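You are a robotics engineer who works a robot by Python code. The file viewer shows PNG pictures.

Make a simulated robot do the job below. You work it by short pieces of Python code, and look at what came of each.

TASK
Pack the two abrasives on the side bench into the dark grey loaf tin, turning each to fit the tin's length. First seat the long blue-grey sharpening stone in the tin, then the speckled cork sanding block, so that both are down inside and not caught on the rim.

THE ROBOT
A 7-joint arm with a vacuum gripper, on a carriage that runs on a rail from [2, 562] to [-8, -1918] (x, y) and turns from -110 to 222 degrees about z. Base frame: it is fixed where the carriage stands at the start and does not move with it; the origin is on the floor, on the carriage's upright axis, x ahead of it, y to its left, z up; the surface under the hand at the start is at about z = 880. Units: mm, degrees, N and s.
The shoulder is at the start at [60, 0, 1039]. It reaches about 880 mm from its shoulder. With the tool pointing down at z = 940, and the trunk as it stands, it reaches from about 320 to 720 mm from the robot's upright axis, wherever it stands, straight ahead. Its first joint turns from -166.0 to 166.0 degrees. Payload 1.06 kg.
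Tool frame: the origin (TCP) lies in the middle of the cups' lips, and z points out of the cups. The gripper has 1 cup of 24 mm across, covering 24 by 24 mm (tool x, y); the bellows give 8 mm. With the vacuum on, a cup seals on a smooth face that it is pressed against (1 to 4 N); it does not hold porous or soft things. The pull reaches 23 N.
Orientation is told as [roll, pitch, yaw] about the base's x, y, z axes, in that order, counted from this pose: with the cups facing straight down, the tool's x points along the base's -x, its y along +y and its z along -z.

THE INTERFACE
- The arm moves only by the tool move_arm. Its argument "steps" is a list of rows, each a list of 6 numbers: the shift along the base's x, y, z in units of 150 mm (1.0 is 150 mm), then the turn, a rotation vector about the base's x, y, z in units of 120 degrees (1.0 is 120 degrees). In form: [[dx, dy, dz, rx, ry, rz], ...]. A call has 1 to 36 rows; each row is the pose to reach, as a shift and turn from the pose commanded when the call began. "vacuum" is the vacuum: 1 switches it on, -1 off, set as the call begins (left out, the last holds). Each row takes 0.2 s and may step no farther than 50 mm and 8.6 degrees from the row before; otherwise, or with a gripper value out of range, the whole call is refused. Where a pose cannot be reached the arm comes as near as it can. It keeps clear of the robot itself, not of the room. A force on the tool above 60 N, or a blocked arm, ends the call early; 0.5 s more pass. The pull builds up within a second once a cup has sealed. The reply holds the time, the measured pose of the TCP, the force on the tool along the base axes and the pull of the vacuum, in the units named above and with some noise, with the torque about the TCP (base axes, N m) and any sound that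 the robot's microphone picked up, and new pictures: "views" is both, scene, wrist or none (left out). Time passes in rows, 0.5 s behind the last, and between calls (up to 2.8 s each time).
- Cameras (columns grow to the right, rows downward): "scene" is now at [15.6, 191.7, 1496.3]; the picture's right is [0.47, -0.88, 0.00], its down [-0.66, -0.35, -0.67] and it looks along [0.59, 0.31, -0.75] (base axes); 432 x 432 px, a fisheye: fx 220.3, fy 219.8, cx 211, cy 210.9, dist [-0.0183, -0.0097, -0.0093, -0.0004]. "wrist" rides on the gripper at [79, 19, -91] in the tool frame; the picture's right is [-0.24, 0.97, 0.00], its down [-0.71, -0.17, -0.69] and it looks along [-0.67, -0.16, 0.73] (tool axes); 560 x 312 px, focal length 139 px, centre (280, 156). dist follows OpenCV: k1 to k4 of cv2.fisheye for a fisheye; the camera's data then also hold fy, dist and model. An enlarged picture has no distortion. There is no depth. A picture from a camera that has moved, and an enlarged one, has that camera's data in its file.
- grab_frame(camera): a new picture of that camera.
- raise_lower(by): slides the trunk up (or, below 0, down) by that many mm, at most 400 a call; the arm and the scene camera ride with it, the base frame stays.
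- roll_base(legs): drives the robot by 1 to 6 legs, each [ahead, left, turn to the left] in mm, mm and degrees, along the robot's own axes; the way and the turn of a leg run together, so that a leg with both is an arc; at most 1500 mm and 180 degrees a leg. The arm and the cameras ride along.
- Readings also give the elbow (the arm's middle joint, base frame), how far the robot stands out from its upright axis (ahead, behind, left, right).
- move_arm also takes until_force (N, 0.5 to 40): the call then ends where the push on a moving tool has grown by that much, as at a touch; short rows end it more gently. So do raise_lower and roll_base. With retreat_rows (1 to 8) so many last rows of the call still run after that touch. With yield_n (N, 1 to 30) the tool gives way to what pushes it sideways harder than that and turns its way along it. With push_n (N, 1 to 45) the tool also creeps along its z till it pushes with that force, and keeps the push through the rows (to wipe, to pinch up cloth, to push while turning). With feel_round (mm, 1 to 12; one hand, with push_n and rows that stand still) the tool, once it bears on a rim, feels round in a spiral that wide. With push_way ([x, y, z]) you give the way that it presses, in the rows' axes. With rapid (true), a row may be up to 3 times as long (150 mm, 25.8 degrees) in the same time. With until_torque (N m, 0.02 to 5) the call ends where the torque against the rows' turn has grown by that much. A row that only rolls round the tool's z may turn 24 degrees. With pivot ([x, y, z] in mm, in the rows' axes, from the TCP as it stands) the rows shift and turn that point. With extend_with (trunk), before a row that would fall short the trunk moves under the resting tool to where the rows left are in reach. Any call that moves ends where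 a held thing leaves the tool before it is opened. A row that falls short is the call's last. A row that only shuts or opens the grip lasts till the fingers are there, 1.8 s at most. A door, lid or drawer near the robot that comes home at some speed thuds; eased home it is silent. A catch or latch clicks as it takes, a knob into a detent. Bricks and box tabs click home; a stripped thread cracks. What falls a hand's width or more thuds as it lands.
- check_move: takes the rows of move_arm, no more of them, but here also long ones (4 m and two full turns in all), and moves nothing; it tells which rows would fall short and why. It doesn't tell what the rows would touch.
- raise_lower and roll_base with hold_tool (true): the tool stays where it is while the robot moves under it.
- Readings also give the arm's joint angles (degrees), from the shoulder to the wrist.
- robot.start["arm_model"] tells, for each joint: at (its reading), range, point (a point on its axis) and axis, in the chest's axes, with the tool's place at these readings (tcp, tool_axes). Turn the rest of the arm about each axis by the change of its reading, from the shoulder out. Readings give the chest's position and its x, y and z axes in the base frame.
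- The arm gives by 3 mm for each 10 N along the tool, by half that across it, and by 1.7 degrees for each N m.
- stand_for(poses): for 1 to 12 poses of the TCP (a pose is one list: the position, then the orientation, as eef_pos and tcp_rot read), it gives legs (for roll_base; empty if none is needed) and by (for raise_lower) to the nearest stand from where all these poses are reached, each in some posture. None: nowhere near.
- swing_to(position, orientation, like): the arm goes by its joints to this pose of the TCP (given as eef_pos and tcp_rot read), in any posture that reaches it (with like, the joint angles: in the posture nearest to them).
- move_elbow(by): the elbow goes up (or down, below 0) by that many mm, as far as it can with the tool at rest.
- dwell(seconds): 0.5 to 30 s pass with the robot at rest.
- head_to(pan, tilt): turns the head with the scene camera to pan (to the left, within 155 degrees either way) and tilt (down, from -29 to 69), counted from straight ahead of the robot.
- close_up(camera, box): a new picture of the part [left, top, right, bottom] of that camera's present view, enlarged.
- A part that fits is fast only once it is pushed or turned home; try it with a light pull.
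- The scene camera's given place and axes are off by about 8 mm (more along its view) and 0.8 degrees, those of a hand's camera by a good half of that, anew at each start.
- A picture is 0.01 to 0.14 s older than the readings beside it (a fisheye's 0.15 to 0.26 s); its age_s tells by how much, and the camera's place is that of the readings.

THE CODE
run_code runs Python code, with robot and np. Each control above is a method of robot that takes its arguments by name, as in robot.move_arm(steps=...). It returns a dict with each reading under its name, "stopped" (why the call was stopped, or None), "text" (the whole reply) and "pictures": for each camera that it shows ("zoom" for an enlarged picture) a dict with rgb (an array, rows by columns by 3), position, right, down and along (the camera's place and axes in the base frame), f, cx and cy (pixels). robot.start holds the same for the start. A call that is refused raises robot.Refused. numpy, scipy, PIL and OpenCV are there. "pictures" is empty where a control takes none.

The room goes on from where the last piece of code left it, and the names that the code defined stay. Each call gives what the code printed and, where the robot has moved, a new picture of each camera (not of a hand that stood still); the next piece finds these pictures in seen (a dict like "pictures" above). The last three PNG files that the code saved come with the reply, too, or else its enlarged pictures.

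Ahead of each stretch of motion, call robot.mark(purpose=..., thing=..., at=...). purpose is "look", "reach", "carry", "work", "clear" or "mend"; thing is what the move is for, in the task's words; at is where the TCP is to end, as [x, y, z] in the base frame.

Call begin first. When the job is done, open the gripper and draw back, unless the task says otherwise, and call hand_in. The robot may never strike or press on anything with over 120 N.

Request:
begin()

```text
The code runs in /workdir/runs/start0.
t: 0.0
eef_pos: [385.6, -33.5, 1216.9]
tcp_rot: [0.1, 0.1, -0.1]
force: [-0.1, 0.5, -0.1]
torque: [0.02, 0.04, 0.02]
pull: 0.0
joint angles: [-15.2, -10.5, -17.6, 98.9, -3.2, 91.1, -2.2]
elbow: [37.6, -18.6, 1370.3]
trunk travel left (down, up): [-446.0, 144.0]
robot x, y, heading: [-0.4, -2.3, 0.0]
stands out: [426.0, 223.0, 773.0, 2129.0]
chest position: [0.1, 0.6, 1038.8]
chest axes: [[1.0, 0.0, 0.0], [0.0, 1.0, 0.0], [0.0, 0.0, 1.0]]
head pan, tilt: [27.8, 48.3]
at 0 s; pictures: scene, wrist
```

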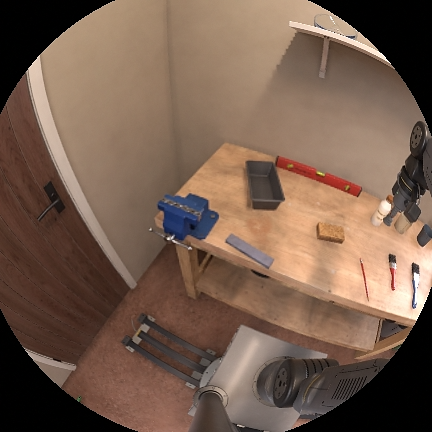

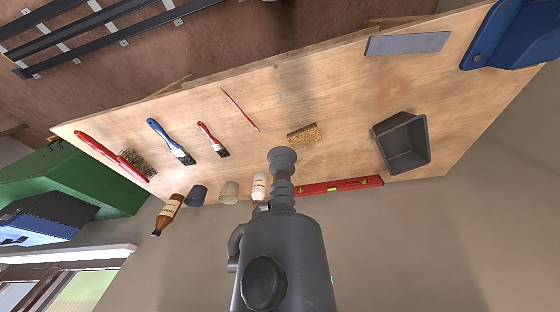

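```python
import pprint
s=robot.start
for k,v in s.items():
    if k not in('pictures',): print(k,v)
for c,p in s['pictures'].items():
    print(c,{k:v for k,v in p.items() if k!='rgb'})
from PIL import Image
Z={}
for n,b in dict(tin=[228,148,300,220],stone=[214,215,286,287],cork=[295,197,367,269]).items():
    r=robot.close_up(camera='scene',box=b)
    Z[n]=r['pictures']['zoom']
    print(n,{k:v for k,v in Z[n].items() if k!='rgb'},Z[n]['rgb'].shape)
    Image.fromarray(Z[n]['rgb']).save(n+'.png')
```

```text
stopped None
text t: 0.0
eef_pos: [385.6, -33.5, 1216.9]
tcp_rot: [0.1, 0.1, -0.1]
force: [-0.1, 0.5, -0.1]
torque: [0.02, 0.04, 0.02]
pull: 0.0
joint angles: [-15.2, -10.5, -17.6, 98.9, -3.2, 91.1, -2.2]
elbow: [37.6, -18.6, 1370.3]
trunk travel left (down, up): [-446.0, 144.0]
robot x, y, heading: [-0.4, -2.3, 0.0]
stands out: [426.0, 223.0, 773.0, 2129.0]
chest position: [0.1, 0.6, 1038.8]
chest axes: [[1.0, 0.0, 0.0], [0.0, 1.0, 0.0], [0.0, 0.0, 1.0]]
head pan, tilt: [27.8, 48.3]
t 0.0
eef_pos [385.6, -33.5, 1216.9]
tcp_rot [0.1, 0.1, -0.1]
force [-0.1, 0.5, -0.1]
torque [0.02, 0.04, 0.02]
pull 0.0
joint angles [-15.2, -10.5, -17.6, 98.9, -3.2, 91.1, -2.2]
elbow [37.6, -18.6, 1370.3]
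trunk travel left (down, up) [-446.0, 144.0]
robot x, y, heading [-0.4, -2.3, 0.0]
stands out [426.0, 223.0, 773.0, 2129.0]
chest position [0.1, 0.6, 1038.8]
chest axes [[1.0, 0.0, 0.0], [0.0, 1.0, 0.0], [0.0, 0.0, 1.0]]
head pan, tilt [27.8, 48.3]
arm_model {'at': [-15.18, -10.47, -17.62, 98.9, -3.15, 91.09, -2.23], 'range': [[-164.0, 164.0], [-84.0, 118.0], [-147.0, 147.0], [2.0, 147.0], [-164.0, 164.0], [-115.0, 115.0], [-172.0, 172.0]], 'point': [[60.0, 0.0, -163.7], [60.0, 0.0, 0.0], [42.6, -4.7, 97.8], [38.3, -17.5, 332.2], [148.6, -23.8, 371.3], [384.8, -33.0, 375.8], [384.8, -33.0, 305.8]], 'axis': [[0.0, 0.0, -1.0], [-0.2618, 0.9651, 0.0], [-0.1754, -0.0476, 0.9834], [0.0378, 0.9978, 0.055], [0.9991, -0.0389, 0.019], [0.0389, 0.9992, 0.0], [0.0, 0.0, -1.0]], 'slides': [False, False, False, False, False, False, False], 'tcp': [384.8, -33.0, 177.8], 'tool_axes': [[-1.0, 0.0, 0.0], [0.0, 1.0, 0.0], [0.0, 0.0, -1.0]]}
scene {'position': array([  15.6,  191.7, 1496.3]), 'right': array([ 0.466 , -0.8848,  0.    ]), 'down': array([-0.6602, -0.3477, -0.6658]), 'along': array([ 0.589 ,  0.3103, -0.7462]), 'f': 220.3, 'cx': 211.0, 'cy': 210.9, 'fy': 219.8, 'dist': array([-0.0183, -0.0097, -0.0093, -0.0004]), 'model': 'fisheye', 'age_s': 0.173}
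wrist {'position': array([ 306.3,  -13. , 1308.5]), 'right': array([2.352e-01, 9.719e-01, 2.000e-04]), 'down': array([ 0.708 , -0.1716,  0.685 ]), 'along': array([ 0.6659, -0.161 , -0.7286]), 'f': 139.0, 'cx': 280.0, 'cy': 156.0, 'age_s': 0.045}
tin {'position': array([  15.6,  191.7, 1496.3]), 'right': array([ 0.466 , -0.8848,  0.    ]), 'down': array([-0.6602, -0.3477, -0.6658]), 'along': array([ 0.589 ,  0.3103, -0.7462]), 'f': 1180.2, 'cx': -91.8, 'cy': 375.5, 'age_s': 0.173} (432, 432, 3)
stone {'position': array([  15.6,  191.7, 1496.3]), 'right': array([ 0.466 , -0.8848,  0.    ]), 'down': array([-0.6602, -0.3477, -0.6658]), 'along': array([ 0.589 ,  0.3103, -0.7462]), 'f': 1200.4, 'cx': -15.7, 'cy': -22.4, 'age_s': 0.173} (432, 432, 3)
cork {'position': array([  15.6,  191.7, 1496.3]), 'right': array([ 0.466 , -0.8848,  0.    ]), 'down': array([-0.6602, -0.3477, -0.6658]), 'along': array([ 0.589 ,  0.3103, -0.7462]), 'f': 860.2, 'cx': -346.8, 'cy': 104.2, 'age_s': 0.173} (432, 432, 3)
at 0 s; pictures: tin.png, stone.png, cork.png
```

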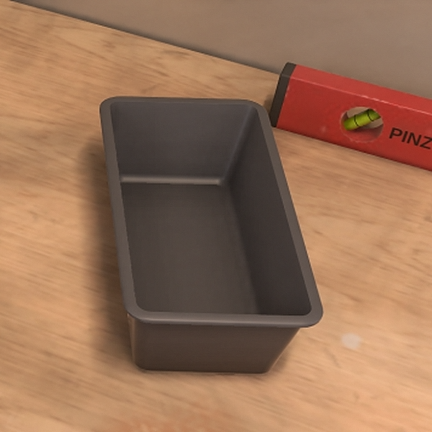

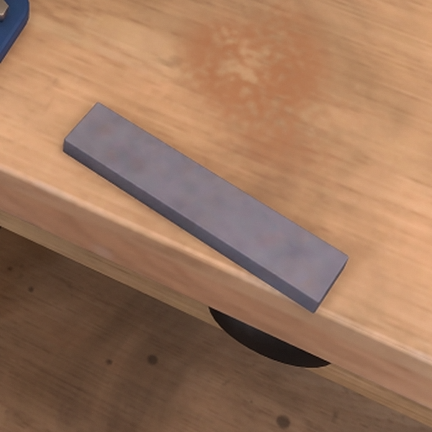

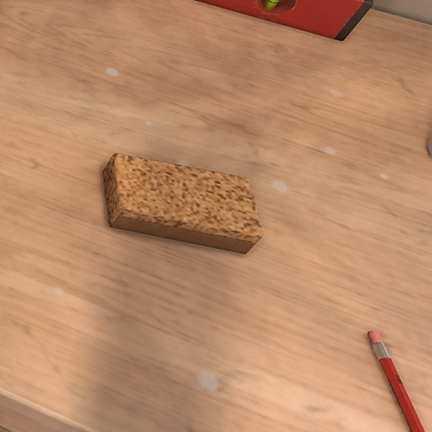

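```python
W={}
for n,b in dict(tin=[355,98,447,190],stone=[355,0,459,90],cork=[260,90,352,182]).items():
    r=robot.close_up(camera='wrist',box=b)
    W[n]=r['pictures']['zoom']
    print(n,{k:v for k,v in W[n].items() if k!='rgb'},W[n]['rgb'].shape)
    Image.fromarray(W[n]['rgb']).save('w'+n+'.png')
```

```text
tin {'position': array([ 306.3,  -13. , 1308.5]), 'right': array([2.352e-01, 9.719e-01, 2.000e-04]), 'down': array([ 0.708 , -0.1716,  0.685 ]), 'along': array([ 0.6659, -0.161 , -0.7286]), 'f': 471.2, 'cx': -130.3, 'cy': 196.7, 'age_s': 0.045} (312, 560, 3)
stone {'position': array([ 306.3,  -13. , 1308.5]), 'right': array([2.352e-01, 9.719e-01, 2.000e-04]), 'down': array([ 0.708 , -0.1716,  0.685 ]), 'along': array([ 0.6659, -0.161 , -0.7286]), 'f': 481.7, 'cx': -160.3, 'cy': 540.8, 'age_s': 0.045} (312, 560, 3)
cork {'position': array([ 306.3,  -13. , 1308.5]), 'right': array([2.352e-01, 9.719e-01, 2.000e-04]), 'down': array([ 0.708 , -0.1716,  0.685 ]), 'along': array([ 0.6659, -0.161 , -0.7286]), 'f': 471.2, 'cx': 191.8, 'cy': 223.8, 'age_s': 0.045} (312, 560, 3)
at 0 s; pictures: wtin.png, wstone.png, wcork.png
```

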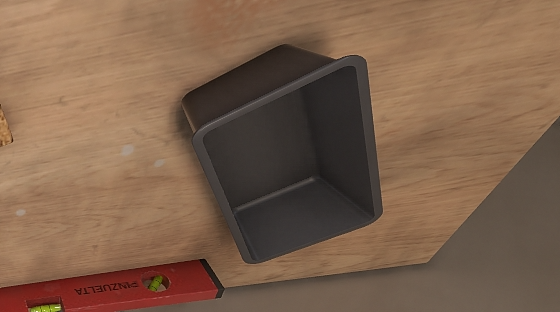

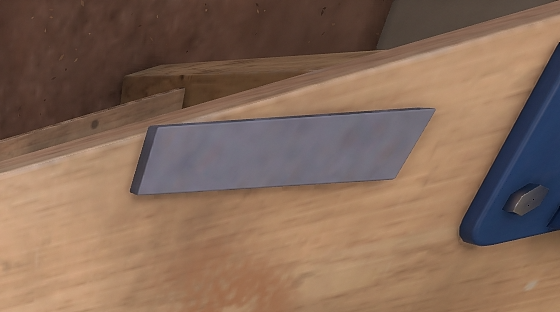

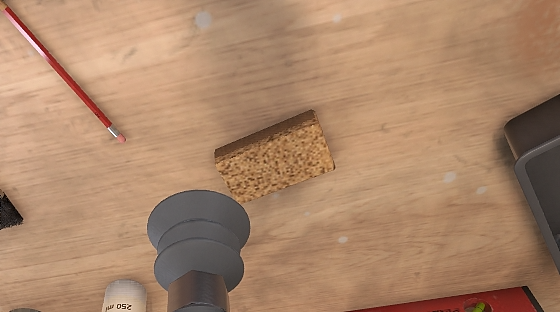

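```python
def ray(p,u,v):
    d=p['along']+p['right']*(u-p['cx'])/p['f']+p['down']*(v-p['cy'])/p.get('fy',p['f'])
    return np.array(p['position'],float),d/np.linalg.norm(d)
def onz(p,u,v,z):
    o,d=ray(p,u,v); return o+d*(z-o[2])/d[2]
def tri(*obs):
    A=np.zeros((3,3));b=np.zeros(3);rs=[ray(*o) for o in obs]
    for o,d in rs:
        M=np.eye(3)-np.outer(d,d);A+=M;b+=M@o
    x=np.linalg.solve(A,b)
    return x.round(1),[round(float(np.linalg.norm(np.cross(x-o,d))),1) for o,d in rs]
def proj(p,X):
    d=np.array(X,float)-p['position'];z=d@p['along']
    return np.array([p['cx']+p['f']*(d@p['right'])/z,p['cy']+p['f']*(d@p['down'])/z]).T
np.set_printoptions(suppress=True,precision=1)
print('stone')
for a,b in [((98,102),(396,179)),((64,141),(436,109)),((316,304),(158,126)),((348,257),(138,194))]:
    print(tri((Z['stone'],*a),(W['stone'],*b)),onz(Z['stone'],*a,892),onz(W['stone'],*b,892))
print('cork')
for a,b in [((115,153),(335,168)),((121,213),(318,122)),((263,236),(216,163)),((248,178),(240,203))]:
    print(tri((Z['cork'],*a),(W['cork'],*b)),onz(Z['cork'],*a,905),onz(W['cork'],*b,905))
print('tin')
for a,b in [((103,100),(381,217)),((130,317),(362,58)),((319,322),(194,135)),((260,103),(247,262))]:
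    print(tri((Z['tin'],*a),(W['tin'],*b)),onz(Z['tin'],*a,950),onz(W['tin'],*b,950))
print('spots')
print(tri((Z['cork'],112,72),(W['cork'],450,177)))
print(tri((Z['cork'],208,381),(W['cork'],203,19)))
print(tri((Z['cork'],374,335),(W['cork'],122,139)))
print(tri((Z['tin'],351,340),(W['tin'],127,150)))
```

```text
stone
(array([431.3, 333. , 907. ]), [6.8, 6.8]) [434.2 332.9 892. ] [442.3 352.4 892. ]
(array([397.3, 339.9, 905.2]), [6.9, 6.9]) [398.4 339.2 892. ] [406.3 358.1 892. ]
(array([367. , 176.8, 900.8]), [6.1, 6.1]) [366.4 173.  892. ] [373.2 185.7 892. ]
(array([401.3, 169.6, 903.1]), [6.3, 6.3]) [402.2 165.7 892. ] [409.2 179.4 892. ]
cork
(array([610.7,  57.9, 922.3]), [6.1, 6.1]) [620.3  52.6 905. ] [632.   64.1 905. ]
(array([555.9,  43.9, 915.7]), [8.0, 8.0]) [556.   38.7 905. ] [571.4  49.8 905. ]
(array([580. , -58.4, 918.4]), [6.1, 6.1]) [586.  -66.4 905. ] [596.  -56.9 905. ]
(array([630.7, -42.5, 925.9]), [6.3, 6.3]) [644.6 -52.2 905. ] [656.6 -41.7 905. ]
tin
(array([761.2, 413.9, 966.7]), [6.2, 6.2]) [773.9 418.6 950. ] [794.5 441.6 950. ]
(array([557.3, 315.4, 963.2]), [8.4, 8.4]) [558.9 315.2 950. ] [577.4 335.8 950. ]
(array([608.2, 206.7, 962.3]), [7.0, 7.0]) [611.6 205.5 950. ] [628.4 219.4 950. ]
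(array([816.3, 306.6, 963.3]), [4.9, 4.9]) [827.3 308.7 950. ] [845.2 322.8 950. ]
spots
(array([ 524.1,  103.8, 1070. ]), [0.7, 0.7])
(array([453.8, -43.2, 881. ]), [5.5, 5.5])
(array([ 557. , -155.6,  877.3]), [5.6, 5.6])
(array([673.3, 183.8, 895.5]), [6.5, 6.5])
at 0 s; pictures: none, as the robot has not moved
```

```python
r=robot.close_up(camera='scene',box=[352,160,432,240]);Z['hand']=r['pictures']['zoom']
Image.fromarray(Z['hand']['rgb']).resize((864,864),Image.LANCZOS).save('hand.png')
print({k:v for k,v in Z['hand'].items() if k!='rgb'})
print(proj(Z['hand'],s['eef_pos'])*2)
r=robot.close_up(camera='wrist',box=[255,135,311,191]);W['cup']=r['pictures']['zoom']
Image.fromarray(W['cup']['rgb']).resize((1120,624),Image.LANCZOS).save('cup.png')
print({k:v for k,v in W['cup'].items() if k!='rgb'})
print(proj(W['cup'],s['eef_pos'])*2)
for y0,y1,y2,y3 in [(0,-53,0,-77),(50,-3,70,-7),(25,-28,45,-32)]:
  r=robot.stand_for(poses=[[403,260,892,0,0,y0],[403,260,1010,0,0,y0],[695,315,1010,0,0,y1],[695,315,892,0,0,y1],[605,-5,905,0,0,y2],[695,315,1020,0,0,y3]])
  print(r)
```

```text
{'position': array([  15.6,  191.7, 1496.3]), 'right': array([ 0.5, -0.9,  0. ]), 'down': array([-0.7, -0.3, -0.7]), 'along': array([ 0.6,  0.3, -0.7]), 'f': 396.7, 'cx': -299.9, 'cy': 253.8, 'age_s': 0.173}
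[227.3 552.2]
{'position': array([ 306.3,  -13. , 1308.5]), 'right': array([0.2, 1. , 0. ]), 'down': array([ 0.7, -0.2,  0.7]), 'along': array([ 0.7, -0.2, -0.7]), 'f': 774.2, 'cx': 263.3, 'cy': 117.0, 'age_s': 0.045}
[510.3 195.1]
{'stopped': None, 'text': 'legs: [[1.0, 220.7, 0.0]]\nby: 100.0', 'legs': [[1.0, 220.7, 0.0]], 'by': 100.0, 'pictures': {}}
{'stopped': None, 'text': 'legs: [[1.0, 220.7, 0.0]]\nby: 100.0', 'legs': [[1.0, 220.7, 0.0]], 'by': 100.0, 'pictures': {}}
{'stopped': None, 'text': 'legs: [[1.0, 220.7, 0.0]]\nby: 100.0', 'legs': [[1.0, 220.7, 0.0]], 'by': 100.0, 'pictures': {}}
at 0 s; pictures: scene, wrist, hand.png, cup.png
```

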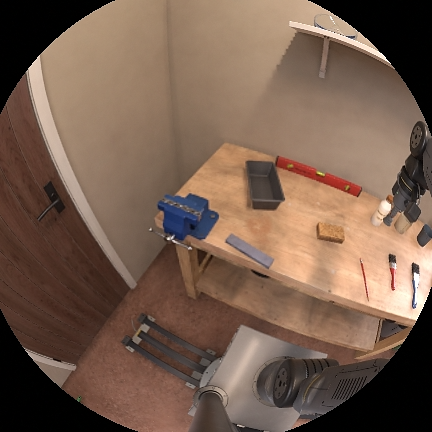

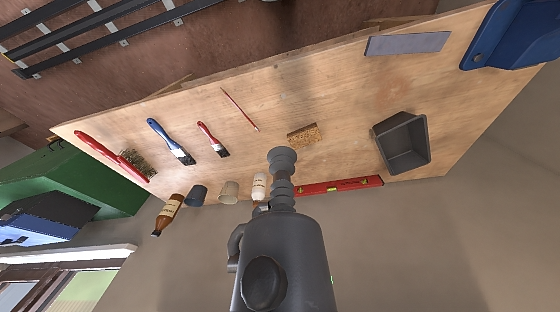

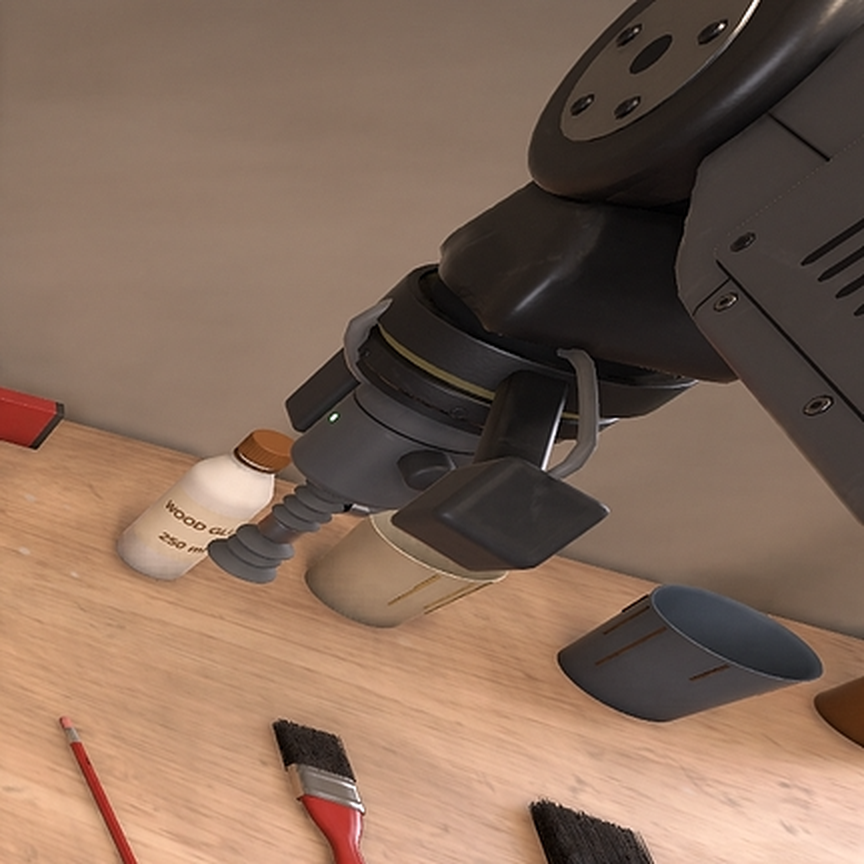

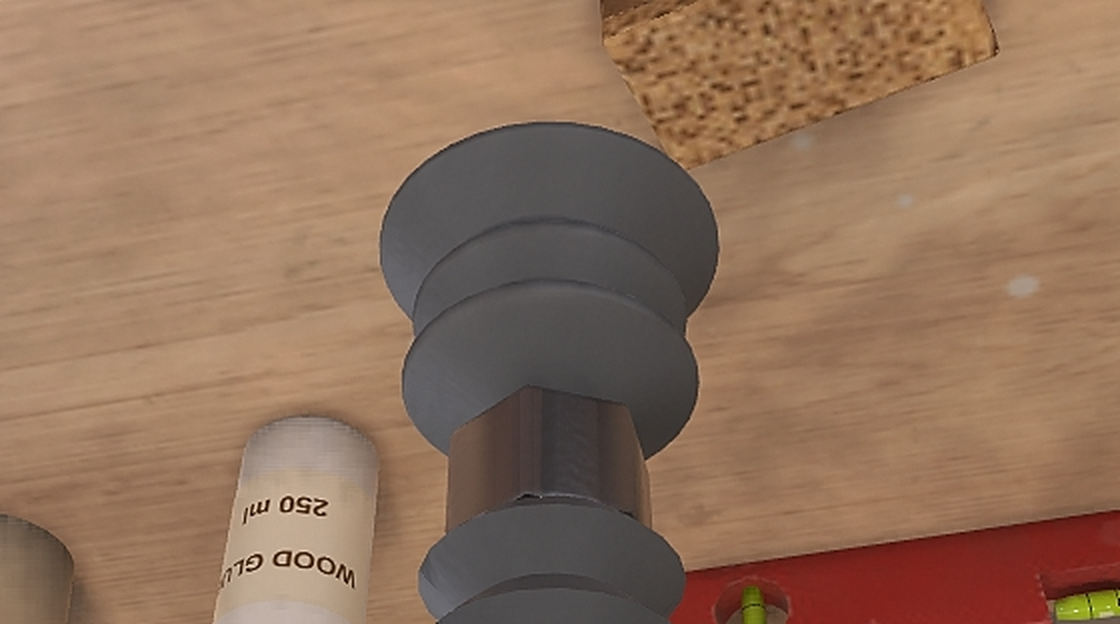

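```python
def snap(cam,boxes):
    out=[]
    for b in boxes:
        out.append(robot.close_up(camera=cam,box=list(b))['pictures']['zoom'])
    return out
# tiles for calibration, taken at rest
VIEWS=[]
def record(name,rd,sb,wb):
    v=dict(name=name,rd=rd,scene=snap('scene',sb),wrist=snap('wrist',wb))
    VIEWS.append(v);return v
sb0=[(x,y,x+90,y+90) for x in (150,215,280,342) for y in (135,200,250)]
wb0=[(x,y,x+140,y+78) for x in (70,180,290,400) for y in (0,62,124)]
record('start',s,sb0,wb0)
robot.mark(purpose='reach',thing='blue-grey sharpening stone',at=[403,260,892])
r=robot.roll_base(legs=[[1,221,0]]);print(r['text']);r1=r
def rows_to(cur,tgt,dyaw,n):
    return [[*((np.array(tgt)-cur)*(i/n)/150),0,0,dyaw*i/n/120] for i in range(1,n+1)]
cur=np.array(r['eef_pos'])
for t,y in [([403,260,885],80),([695,315,885],27),([695,315,1020],27),([605,-5,895],80)]:
    print(robot.check_move(steps=rows_to(cur,t,y,12))['text'])
```

```text
t: 1.8
eef_pos: [385.5, 186.7, 1216.6]
tcp_rot: [0.1, 0.1, -0.1]
force: [-0.7, 0.3, 0.4]
torque: [-0.01, 0.01, 0.03]
pull: 0.1
joint angles: [-15.2, -10.5, -17.6, 98.9, -3.2, 91.1, -2.2]
elbow: [38.3, 202.6, 1370.5]
trunk travel left (down, up): [-446.0, 144.0]
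robot x, y, heading: [2.8, 219.7, -0.0]
stands out: [426.0, 223.0, 552.0, 2349.0]
chest position: [1.0, 220.3, 1038.0]
chest axes: [[1.0, 0.0, 0.0], [0.0, 1.0, 0.0001], [0.0, -0.0001, 1.0]]
head pan, tilt: [27.8, 48.3]
every row is in reach
every row is in reach
every row is in reach
every row is in reach
at 2 s; pictures: scene, wrist, 035_zoom.png, 036_zoom.png, 037_zoom.png
```

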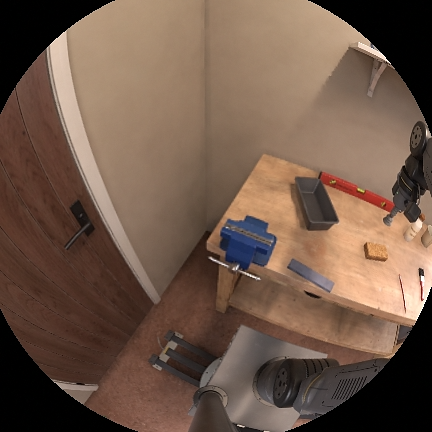

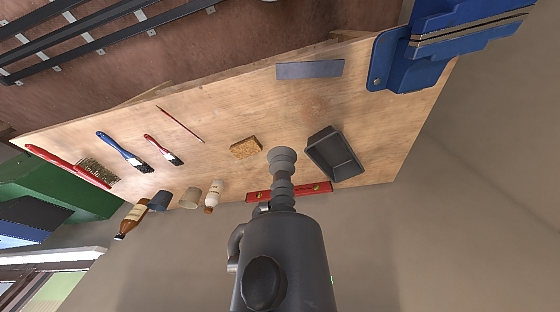

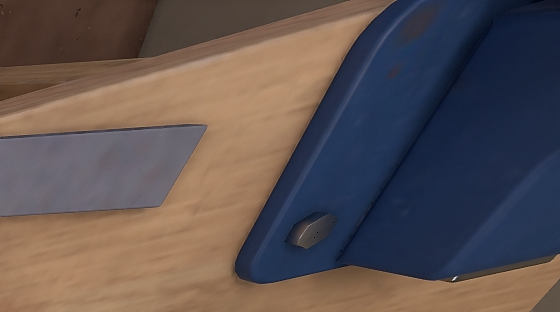

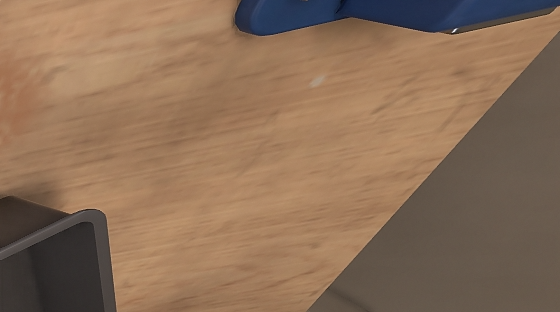

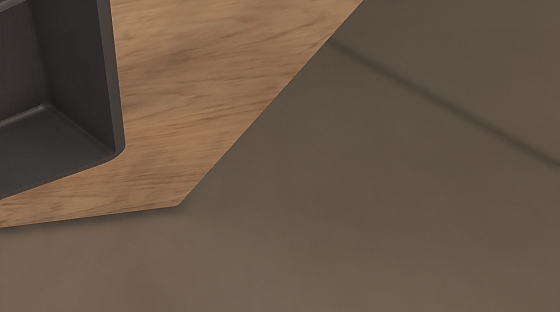

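```python
import cv2
sb1=[(x,y,x+76,y+76) for x in (225,270,315,355) for y in (155,200,245)]
wb1=[(x,y,x+112,y+63) for x in (130,220,310) for y in (45,95,145)]
record('rolled',r1,sb1,wb1)
X0,X1,Y0,Y1=330,900,-350,600
def ortho(pics,z=880,res=1.0):
    xs=np.arange(X1,X0,-res);ys=np.arange(Y1,Y0,-res)
    YY,XX=np.meshgrid(ys,xs);P=np.stack([XX,YY,np.full_like(XX,z)],-1)
    out=np.zeros(P.shape,np.uint8);best=np.zeros(P.shape[:2])
    for p in pics:
        d=P-p['position'];zz=d@p['along']
        u=p['cx']+p['f']*(d@p['right'])/zz;v=p['cy']+p['f']*(d@p['down'])/zz
        h,w=p['rgb'].shape[:2]
        m=np.minimum(np.minimum(u,w-1-u),np.minimum(v,h-1-v))*(zz>0)
        im=cv2.remap(p['rgb'],u.astype('f4'),v.astype('f4'),cv2.INTER_CUBIC)
        k=m>best;out[k]=im[k];best[k]=m[k]
    return out
O={}
for i,v in enumerate(VIEWS):
    for c in('scene','wrist'): O[i,c]=ortho(v[c])
Image.fromarray(np.vstack([np.hstack([O[0,'scene'],O[0,'wrist']]),np.hstack([O[1,'scene'],O[1,'wrist']])])).save('ortho.png')
W1={};Z1={}
for n,b in dict(tin=[298,120,370,186],stone=[265,44,358,96],cork=[218,122,274,174]).items():
    W1[n]=snap('wrist',[b])[0]
for n,b in dict(tin=[280,168,352,240],stone=[275,240,347,312],cork=[340,215,412,287]).items():
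    Z1[n]=snap('scene',[b])[0]
Image.fromarray(np.vstack([W1[n]['rgb'] for n in W1])).save('w1.png')
Image.fromarray(np.hstack([Z1[n]['rgb'] for n in W1])).save('z1.png')
```

```text
at 2 s; pictures: ortho.png, w1.png, z1.png
```

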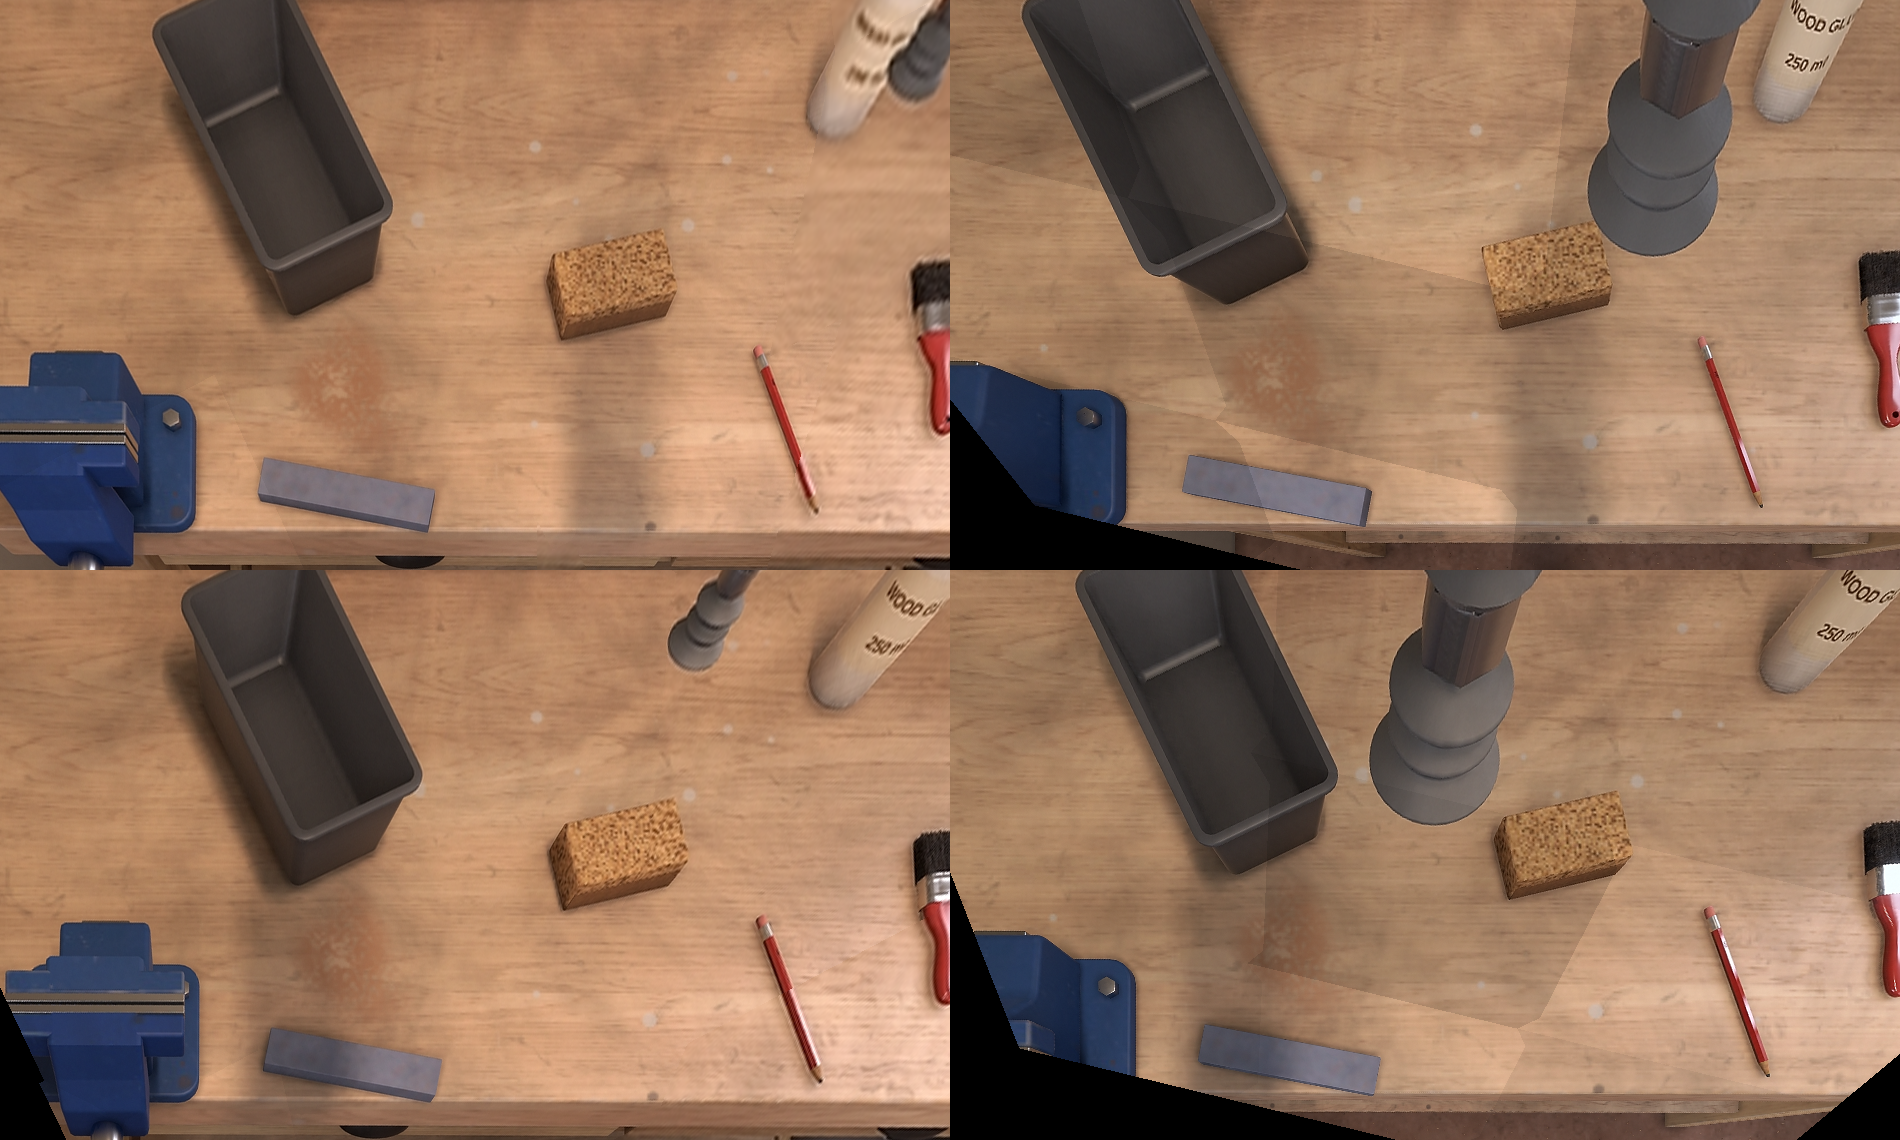

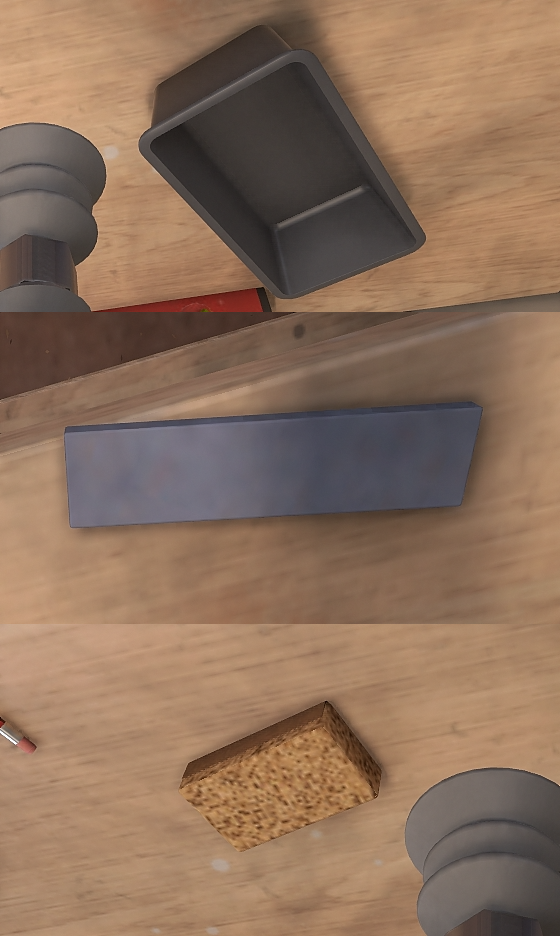

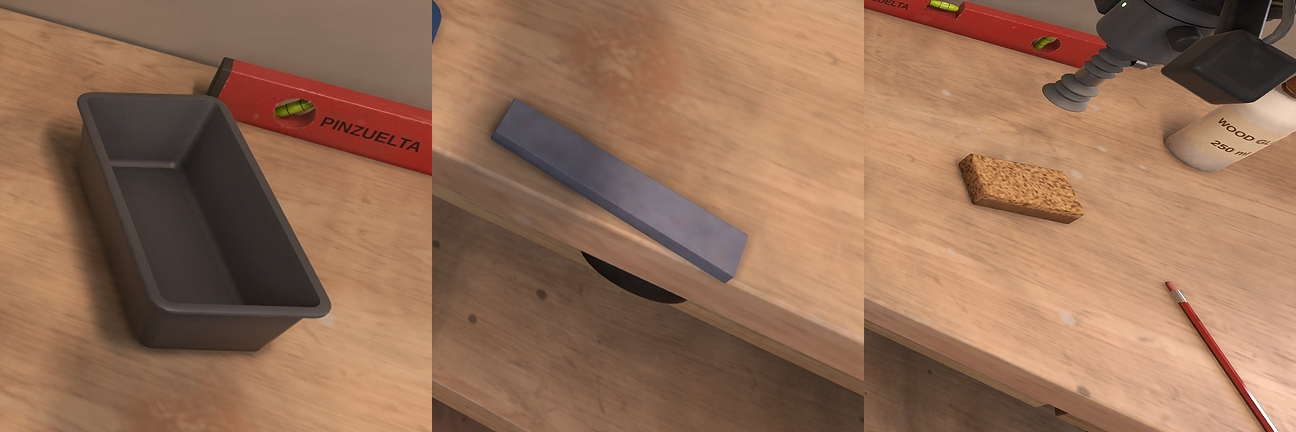

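```python
from scipy.optimize import least_squares
from scipy.spatial.transform import Rotation as Rot
def hp(im):
    g=cv2.cvtColor(im,cv2.COLOR_RGB2GRAY).astype('f4')+1
    return cv2.GaussianBlur(np.log(g),(0,0),1.2)-cv2.GaussianBlur(np.log(g),(0,0),6)
def woodmask(im):
    f=im.astype(float);r_,g_,b_=f[...,0],f[...,1],f[...,2]
    return ((r_>120)&(g_>0.6*r_)&(g_<0.92*r_)&(b_>0.42*r_)&(b_<0.85*r_)).astype('u1')
def o2w(u,v,z=880): return np.array([X1-v,Y1-u,z])
def Rc(p): 
    U,_,Vt=np.linalg.svd(np.array([p['right'],p['down'],p['along']]).T);return U@Vt
def obs_from_world(cam,p,X):
    d=Rc(p).T@(X-p['position']);return (cam,np.array(p['position']),Rc(p),d/np.linalg.norm(d))
def obs_px(cam,p,u,v):
    d=np.array([(u-p['cx'])/p['f'],(v-p['cy'])/p['f'],1]);return (cam,np.array(p['position']),Rc(p),d/np.linalg.norm(d))
def match_all(ref,keys,h=22,S=28,thr=0.6):
    H={k:hp(O[k]) for k in keys};M={k:woodmask(O[k]) for k in keys};tr=[]
    for v in range(h+S,O[ref].shape[0]-h-S,28):
        for u in range(h+S,O[ref].shape[1]-h-S,28):
            if M[ref][v-h:v+h+1,u-h:u+h+1].mean()<0.995: continue
            T=H[ref][v-h:v+h+1,u-h:u+h+1];ob=[obs_from_world(ref[1],VIEWS[ref[0]][ref[1]][0],o2w(u,v))]
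            for k in keys:
                if k==ref: continue
                c=cv2.matchTemplate(H[k][v-h-S:v+h+S+1,u-h-S:u+h+S+1],T,cv2.TM_CCOEFF_NORMED)
                _,mx,_,(a,b)=cv2.minMaxLoc(c)
                if mx<thr or min(a,b)==0 or max(a,b)==2*S: continue
                uu,vv=u+a-S,v+b-S
                if M[k][vv-h:vv+h+1,uu-h:uu+h+1].mean()<0.99: continue
                da=.5*(c[b,a-1]-c[b,a+1])/(c[b,a-1]-2*mx+c[b,a+1]);db=.5*(c[b-1,a]-c[b+1,a])/(c[b-1,a]-2*mx+c[b+1,a])
                ob.append(obs_from_world(k[1],VIEWS[k[0]][k[1]][0],o2w(uu+da,vv+db)))
            if len(ob)>=2: tr.append((o2w(u,v),ob))
    return tr
tracks=match_all((0,'scene'),list(O));print(len(tracks),sum(len(t[1]) for t in tracks))
def cray(x,o):
    k=0 if o[0]=='scene' else 6
    return o[1]+o[2]@x[k:k+3], o[2]@Rot.from_rotvec(np.radians(x[k+3:k+6])).apply(o[3])
def ctri(x,obs):
    A=np.zeros((3,3));b=np.zeros(3);rs=[cray(x,o) for o in obs]
    for o,d in rs:
        M=np.eye(3)-np.outer(d,d);A+=M;b+=M@o
    X=np.linalg.solve(A,b);return X,np.array([np.cross(X-o,d) for o,d in rs])
def conz(x,o,z):
    p,d=cray(x,o);return p+d*(z-p[2])/d[2]
S_=lambda p,u,v:obs_px('scene',p,u,v);W_=lambda p,u,v:obs_px('wrist',p,u,v)
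pts={
's1':[S_(Z['stone'],98,102),W_(W['stone'],396,179),W_(W1['stone'],462,505-312),S_(Z1['stone'],514-432,98)],
's2':[S_(Z['stone'],64,141),W_(W['stone'],436,109),W_(W1['stone'],482,407-312),S_(Z1['stone'],493-432,133)],
's3':[S_(Z['stone'],317,303),W_(W['stone'],158,126),W_(W1['stone'],64,433-312),S_(Z1['stone'],735-432,277)],
's4':[S_(Z['stone'],348,257),W_(W['stone'],138,194),W_(W1['stone'],71,528-312),S_(Z1['stone'],748-432,236)],
'c1':[S_(Z['cork'],115,153),W_(W['cork'],335,168),W_(W1['cork'],376,796-624),S_(Z1['cork'],972-864,153)],
'c2':[S_(Z['cork'],121,213),W_(W['cork'],318,122),W_(W1['cork'],326,724-624),S_(Z1['cork'],985-864,196)],
'c3':[S_(Z['cork'],263,236),W_(W['cork'],216,163),W_(W1['cork'],180,788-624),S_(Z1['cork'],1085-864,214)],
'c4':[S_(Z['cork'],248,178),W_(W1['cork'],240,852-624),S_(Z1['cork'],1066-864,171)],
}
cupobs=[(W_(W['cup'],550/2-.25,243/2-.25),np.array(s['eef_pos']),0.4),(S_(Z['hand'],242/2,560/2),np.array(s['eef_pos']),1.2),(S_(Z1['cork'],1065-864,98),np.array(r1['eef_pos']),1.2)]
def resid(x):
    R=[x[0:3]/6,x[3:6]/.6,x[6:9]/3.5,x[9:12]/.4,[(x[12]-880)/8]]
    Rm={'scene':Rot.from_rotvec(np.radians(x[3:6])).as_matrix(),'wrist':Rot.from_rotvec(np.radians(x[9:12])).as_matrix()};t={'scene':x[:3],'wrist':x[6:9]}
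    for _,ob in tracks:
        P=[]
        for o in ob:
            p=o[1]+o[2]@t[o[0]];d=o[2]@Rm[o[0]]@o[3];P.append((p+d*(x[12]-p[2])/d[2])[:2])
        P=np.array(P);R.append(((P-P.mean(0))/1.5).ravel())
    for k,ob in pts.items(): R.append(ctri(x,ob)[1].ravel()/1.0)
    for o,X,sg in cupobs:
        p,d=cray(x,o);R.append(np.cross(X-p,d)/sg)
    return np.concatenate(R)
x0=np.zeros(13);x0[12]=880
sol=least_squares(resid,x0,loss='soft_l1');xc=sol.x
np.set_printoptions(precision=2)
print(xc,np.sqrt(np.mean(sol.fun**2)),np.median(abs(sol.fun)),sol.fun[-9:])
print(np.sqrt(np.diag(np.linalg.inv(sol.jac.T@sol.jac))))
C={k:ctri(xc,ob)[0] for k,ob in pts.items()}
for k,ob in pts.items(): print(k,C[k],np.linalg.norm(ctri(xc,ob)[1],axis=1))
for n in 'sc':
    P=np.array([C[n+str(i)] for i in (1,2,3,4)]);ax=(P[0]+P[1]-P[2]-P[3])/2
    print(n,P.mean(0),np.linalg.norm(ax),np.linalg.norm((P[0]+P[3]-P[1]-P[2])/2),np.degrees(np.arctan2(ax[1],ax[0])))
```

```text
322 1127
[  2.02  -0.83  10.51   0.34   0.28  -0.09  -2.18  -4.03   9.66  -0.09
  -0.34  -0.07 882.84] 0.6170168792956399 0.08468599019594573 [ 0.28  0.31  0.19 -0.46 -0.57 -0.13 -0.65 -0.72 -0.26]
[1.62 0.82 2.52 0.07 0.05 0.03 0.4  0.44 2.93 0.08 0.04 0.02 2.08]
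s1 [440.87 331.87 896.29] [0.97 0.81 0.37 0.77]
s2 [406.61 338.69 894.09] [1.04 1.34 0.55 1.42]
s3 [374.69 172.96 896.45] [0.62 0.21 0.65 0.44]
s4 [409.34 166.64 895.94] [0.57 0.48 0.81 0.52]
c1 [622.05  54.9  912.38] [0.39 0.56 0.59 0.9 ]
c2 [566.17  41.01 905.98] [2.34 1.57 2.4  1.58]
c3 [588.93 -61.63 910.69] [1.24 0.67 1.47 0.7 ]
c4 [646.66 -48.38 912.9 ] [1.02 1.51 1.54]
s [407.88 252.54 895.69] 168.49736310872345 35.088734124724866 79.14732883012235
c [605.95  -3.52 910.49] 105.67864836589135 58.558958929377454 102.95542869978395
at 2 s; pictures: none, as the robot has not moved
```

```python
def corr(cam,p,x=None):
    x=xc if x is None else x
    k=0 if cam=='scene' else 6
    R=Rc(p);q=dict(p);q['position']=p['position']+R@x[k:k+3]
    R2=R@Rot.from_rotvec(np.radians(x[k+3:k+6])).as_matrix();q['right'],q['down'],q['along']=R2.T
    return q
def local_ortho(p,c,ang,z,L=150,Wd=90,res=0.4):
    a=np.radians(ang);e1=np.array([np.cos(a),np.sin(a),0]);e2=np.array([-np.sin(a),np.cos(a),0])
    B,A=np.meshgrid(np.arange(Wd,-Wd,-res),np.arange(L,-L,-res))
    P=np.array([c[0],c[1],z])+A[...,None]*e1+B[...,None]*e2
    d=P-p['position'];zz=d@p['along']
    u=p['cx']+p['f']*(d@p['right'])/zz;v=p['cy']+p['f']*(d@p['down'])/zz
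    im=cv2.remap(p['rgb'],u.astype('f4'),v.astype('f4'),cv2.INTER_CUBIC)
    im[zz<=0]=0
    return (255*(im/255.)**0.7).astype('u1')
def rect(im,l,w,res=0.4,col=(0,255,0)):
    h_,w_=im.shape[:2];cv2.rectangle(im,(round(w_/2-w/2/res),round(h_/2-l/2/res)),(round(w_/2+w/2/res),round(h_/2+l/2/res)),col,1);return im
# outer rim edge points: (camera, picture, side, pixel)
tp={'t1':[S_(Z['tin'],103,100),W_(W['tin'],381,217),W_(W1['tin'],425,242),S_(Z1['tin'],80,96)],
't2':[S_(Z['tin'],130,315),W_(W['tin'],362,58),W_(W1['tin'],307,52),S_(Z1['tin'],159,312)],
't3':[S_(Z['tin'],320,321),W_(W['tin'],194,135),W_(W1['tin'],140,141),S_(Z1['tin'],328,311)],
't4':[S_(Z['tin'],260,103),W_(W['tin'],247,262),W_(W1['tin'],282,298),S_(Z1['tin'],221,99)]}
T={k:ctri(xc,o) for k,o in tp.items()}
for k in T: print(k,T[k][0],np.linalg.norm(T[k][1],axis=1))
P=np.array([T[k][0] for k in T]);tc=P.mean(0);ax=P[0]+P[3]-P[1]-P[2];ta=np.degrees(np.arctan2(ax[1],ax[0]));print(tc,ta)
tv=[corr('scene',Z['tin']),corr('scene',Z1['tin']),corr('wrist',W['tin']),corr('wrist',W1['tin'])]
Image.fromarray(np.hstack([rect(local_ortho(p,tc,ta,tc[2]),232,124) for p in tv])).save('rim.png')
Image.fromarray(np.hstack([rect(local_ortho(p,tc,ta,886),196,88) for p in tv])).save('floor.png')
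```

```text
t1 [778.67 416.19 953.13] [0.41 0.12 0.21 0.23]
t2 [567.51 314.43 952.72] [0.73 2.71 2.41 4.3 ]
t3 [622.01 206.29 949.62] [1.49 0.67 1.25 0.28]
t4 [834.77 307.05 950.4 ] [1.06 1.67 0.63 1.03]
[700.74 310.99 951.47] 25.535268936437745
at 2 s; pictures: rim.png, floor.png
```

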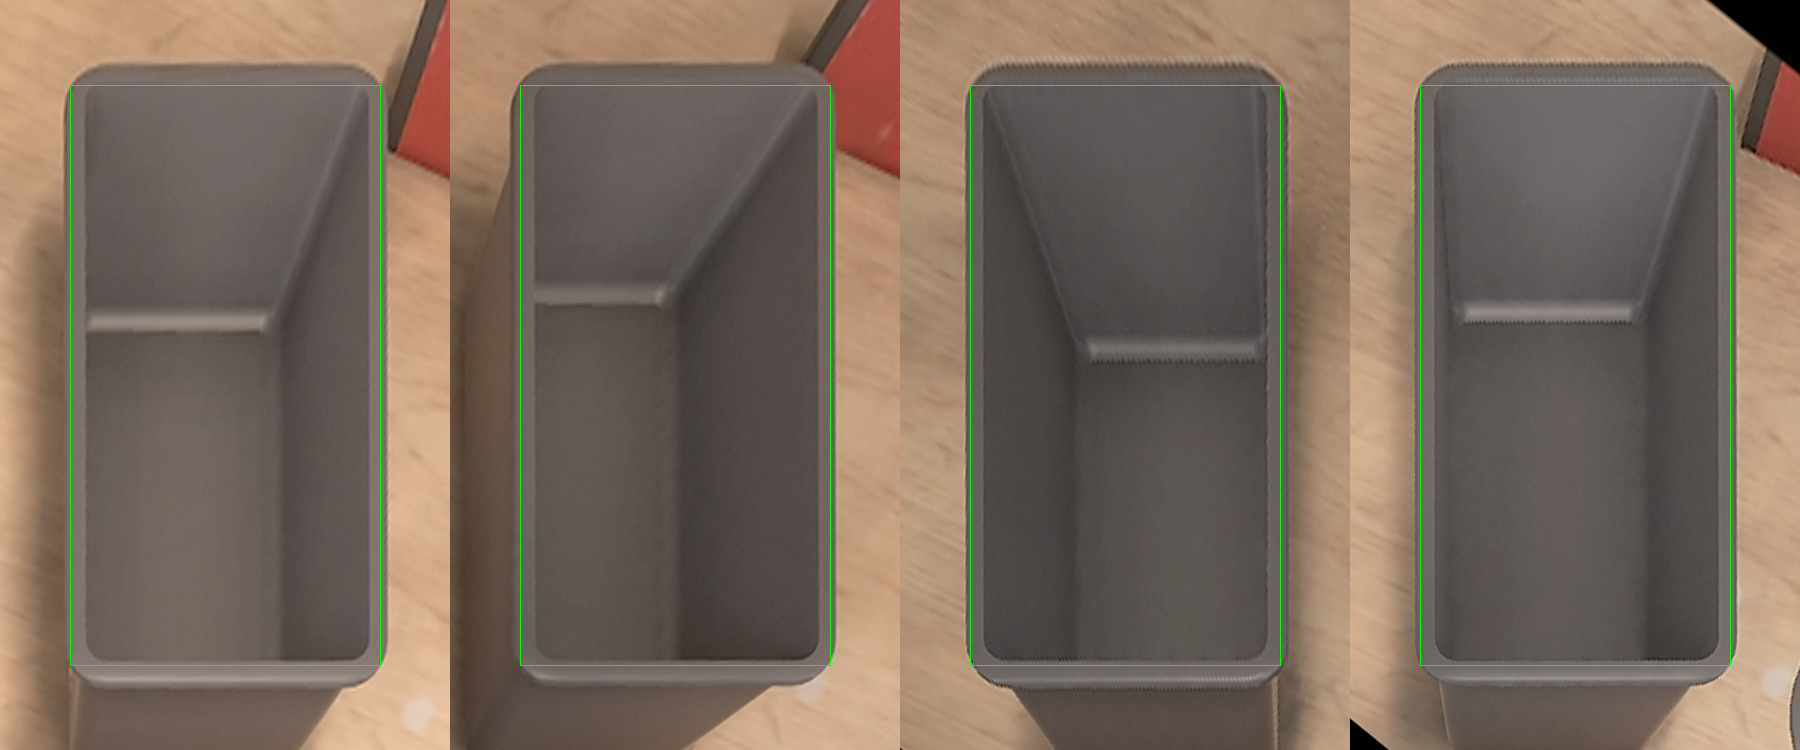

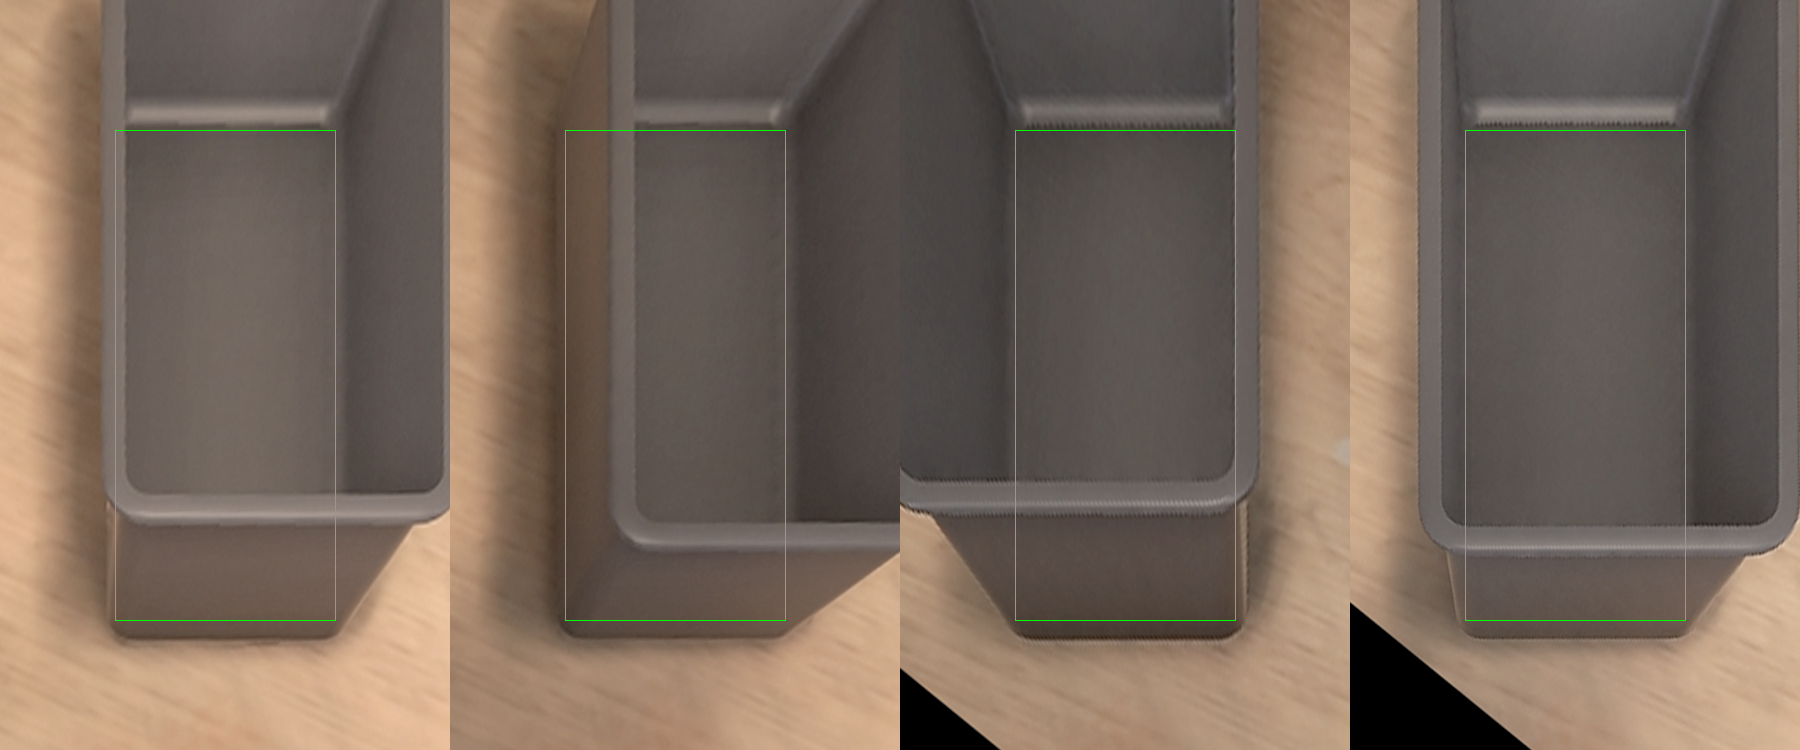

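```python
tc=np.array([700.9,310.7]);ta=25.5
cmd=np.array([385.5,186.7,1216.7]);cyaw=0.0
def ease(t): return t*t*(3-2*t)
def mkrows(P,Yw):
    rows=[[*((np.array(p)-cmd)/150),0,0,(y-cyaw)/120] for p,y in zip(P,Yw)]
    return [[float(a) for a in r_] for r_ in rows]
def go(P,Yw,**kw):
    global cmd,cyaw
    r=robot.move_arm(steps=mkrows(P,Yw),**kw)
    if r['stopped'] is None: cmd=np.array(P[-1],float);cyaw=Yw[-1]
    else: cmd=np.array(r['eef_pos'],float);cyaw=r['tcp_rot'][2]
    print(r['text']);return r
tg=np.array([408,252.5,925.])
n=15;t=np.arange(1,n+1)/n;e=0.3*t+0.7*ease(t)
P=[cmd+(tg-cmd)*k for k in e];Yw=list(90*e)
print(robot.check_move(steps=mkrows(P,Yw))['text'],np.diff(Yw).max())
robot.mark(purpose='reach',thing='blue-grey sharpening stone',at=[408,252.5,894])
r2=go(P,Yw,views='both')
W2=snap('wrist',[(150,0,410,230)])[0]
p=corr('wrist',W2)
Image.fromarray(np.hstack([rect(local_ortho(p,[408,252.5],79.15,z,L=110,Wd=50,res=0.25),168.5,35,res=0.25) for z in (892,896,900)])).save('st.png')
```

```text
every row is in reach 8.090666666666678
t: 5.2
eef_pos: [409.5, 253.9, 923.9]
tcp_rot: [0.0, 0.2, 90.1]
force: [-0.6, -0.2, 0.4]
torque: [0.0, 0.01, 0.02]
pull: 0.1
joint angles: [-20.3, 10.1, -15.7, 128.9, 3.9, 41.5, -88.2]
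elbow: [151.8, 241.7, 1359.1]
joints allow a turn about the tool's z of: [310.0, -90.0]
trunk travel left (down, up): [-446.0, 144.0]
robot x, y, heading: [4.3, 221.7, -0.1]
stands out: [455.0, 223.0, 552.0, 2349.0]
chest position: [0.8, 219.8, 1038.5]
chest axes: [[1.0, 0.0, 0.0], [0.0, 1.0, 0.0001], [0.0, -0.0001, 1.0]]
head pan, tilt: [27.8, 48.3]
at 5 s; pictures: scene, wrist, st.png
```

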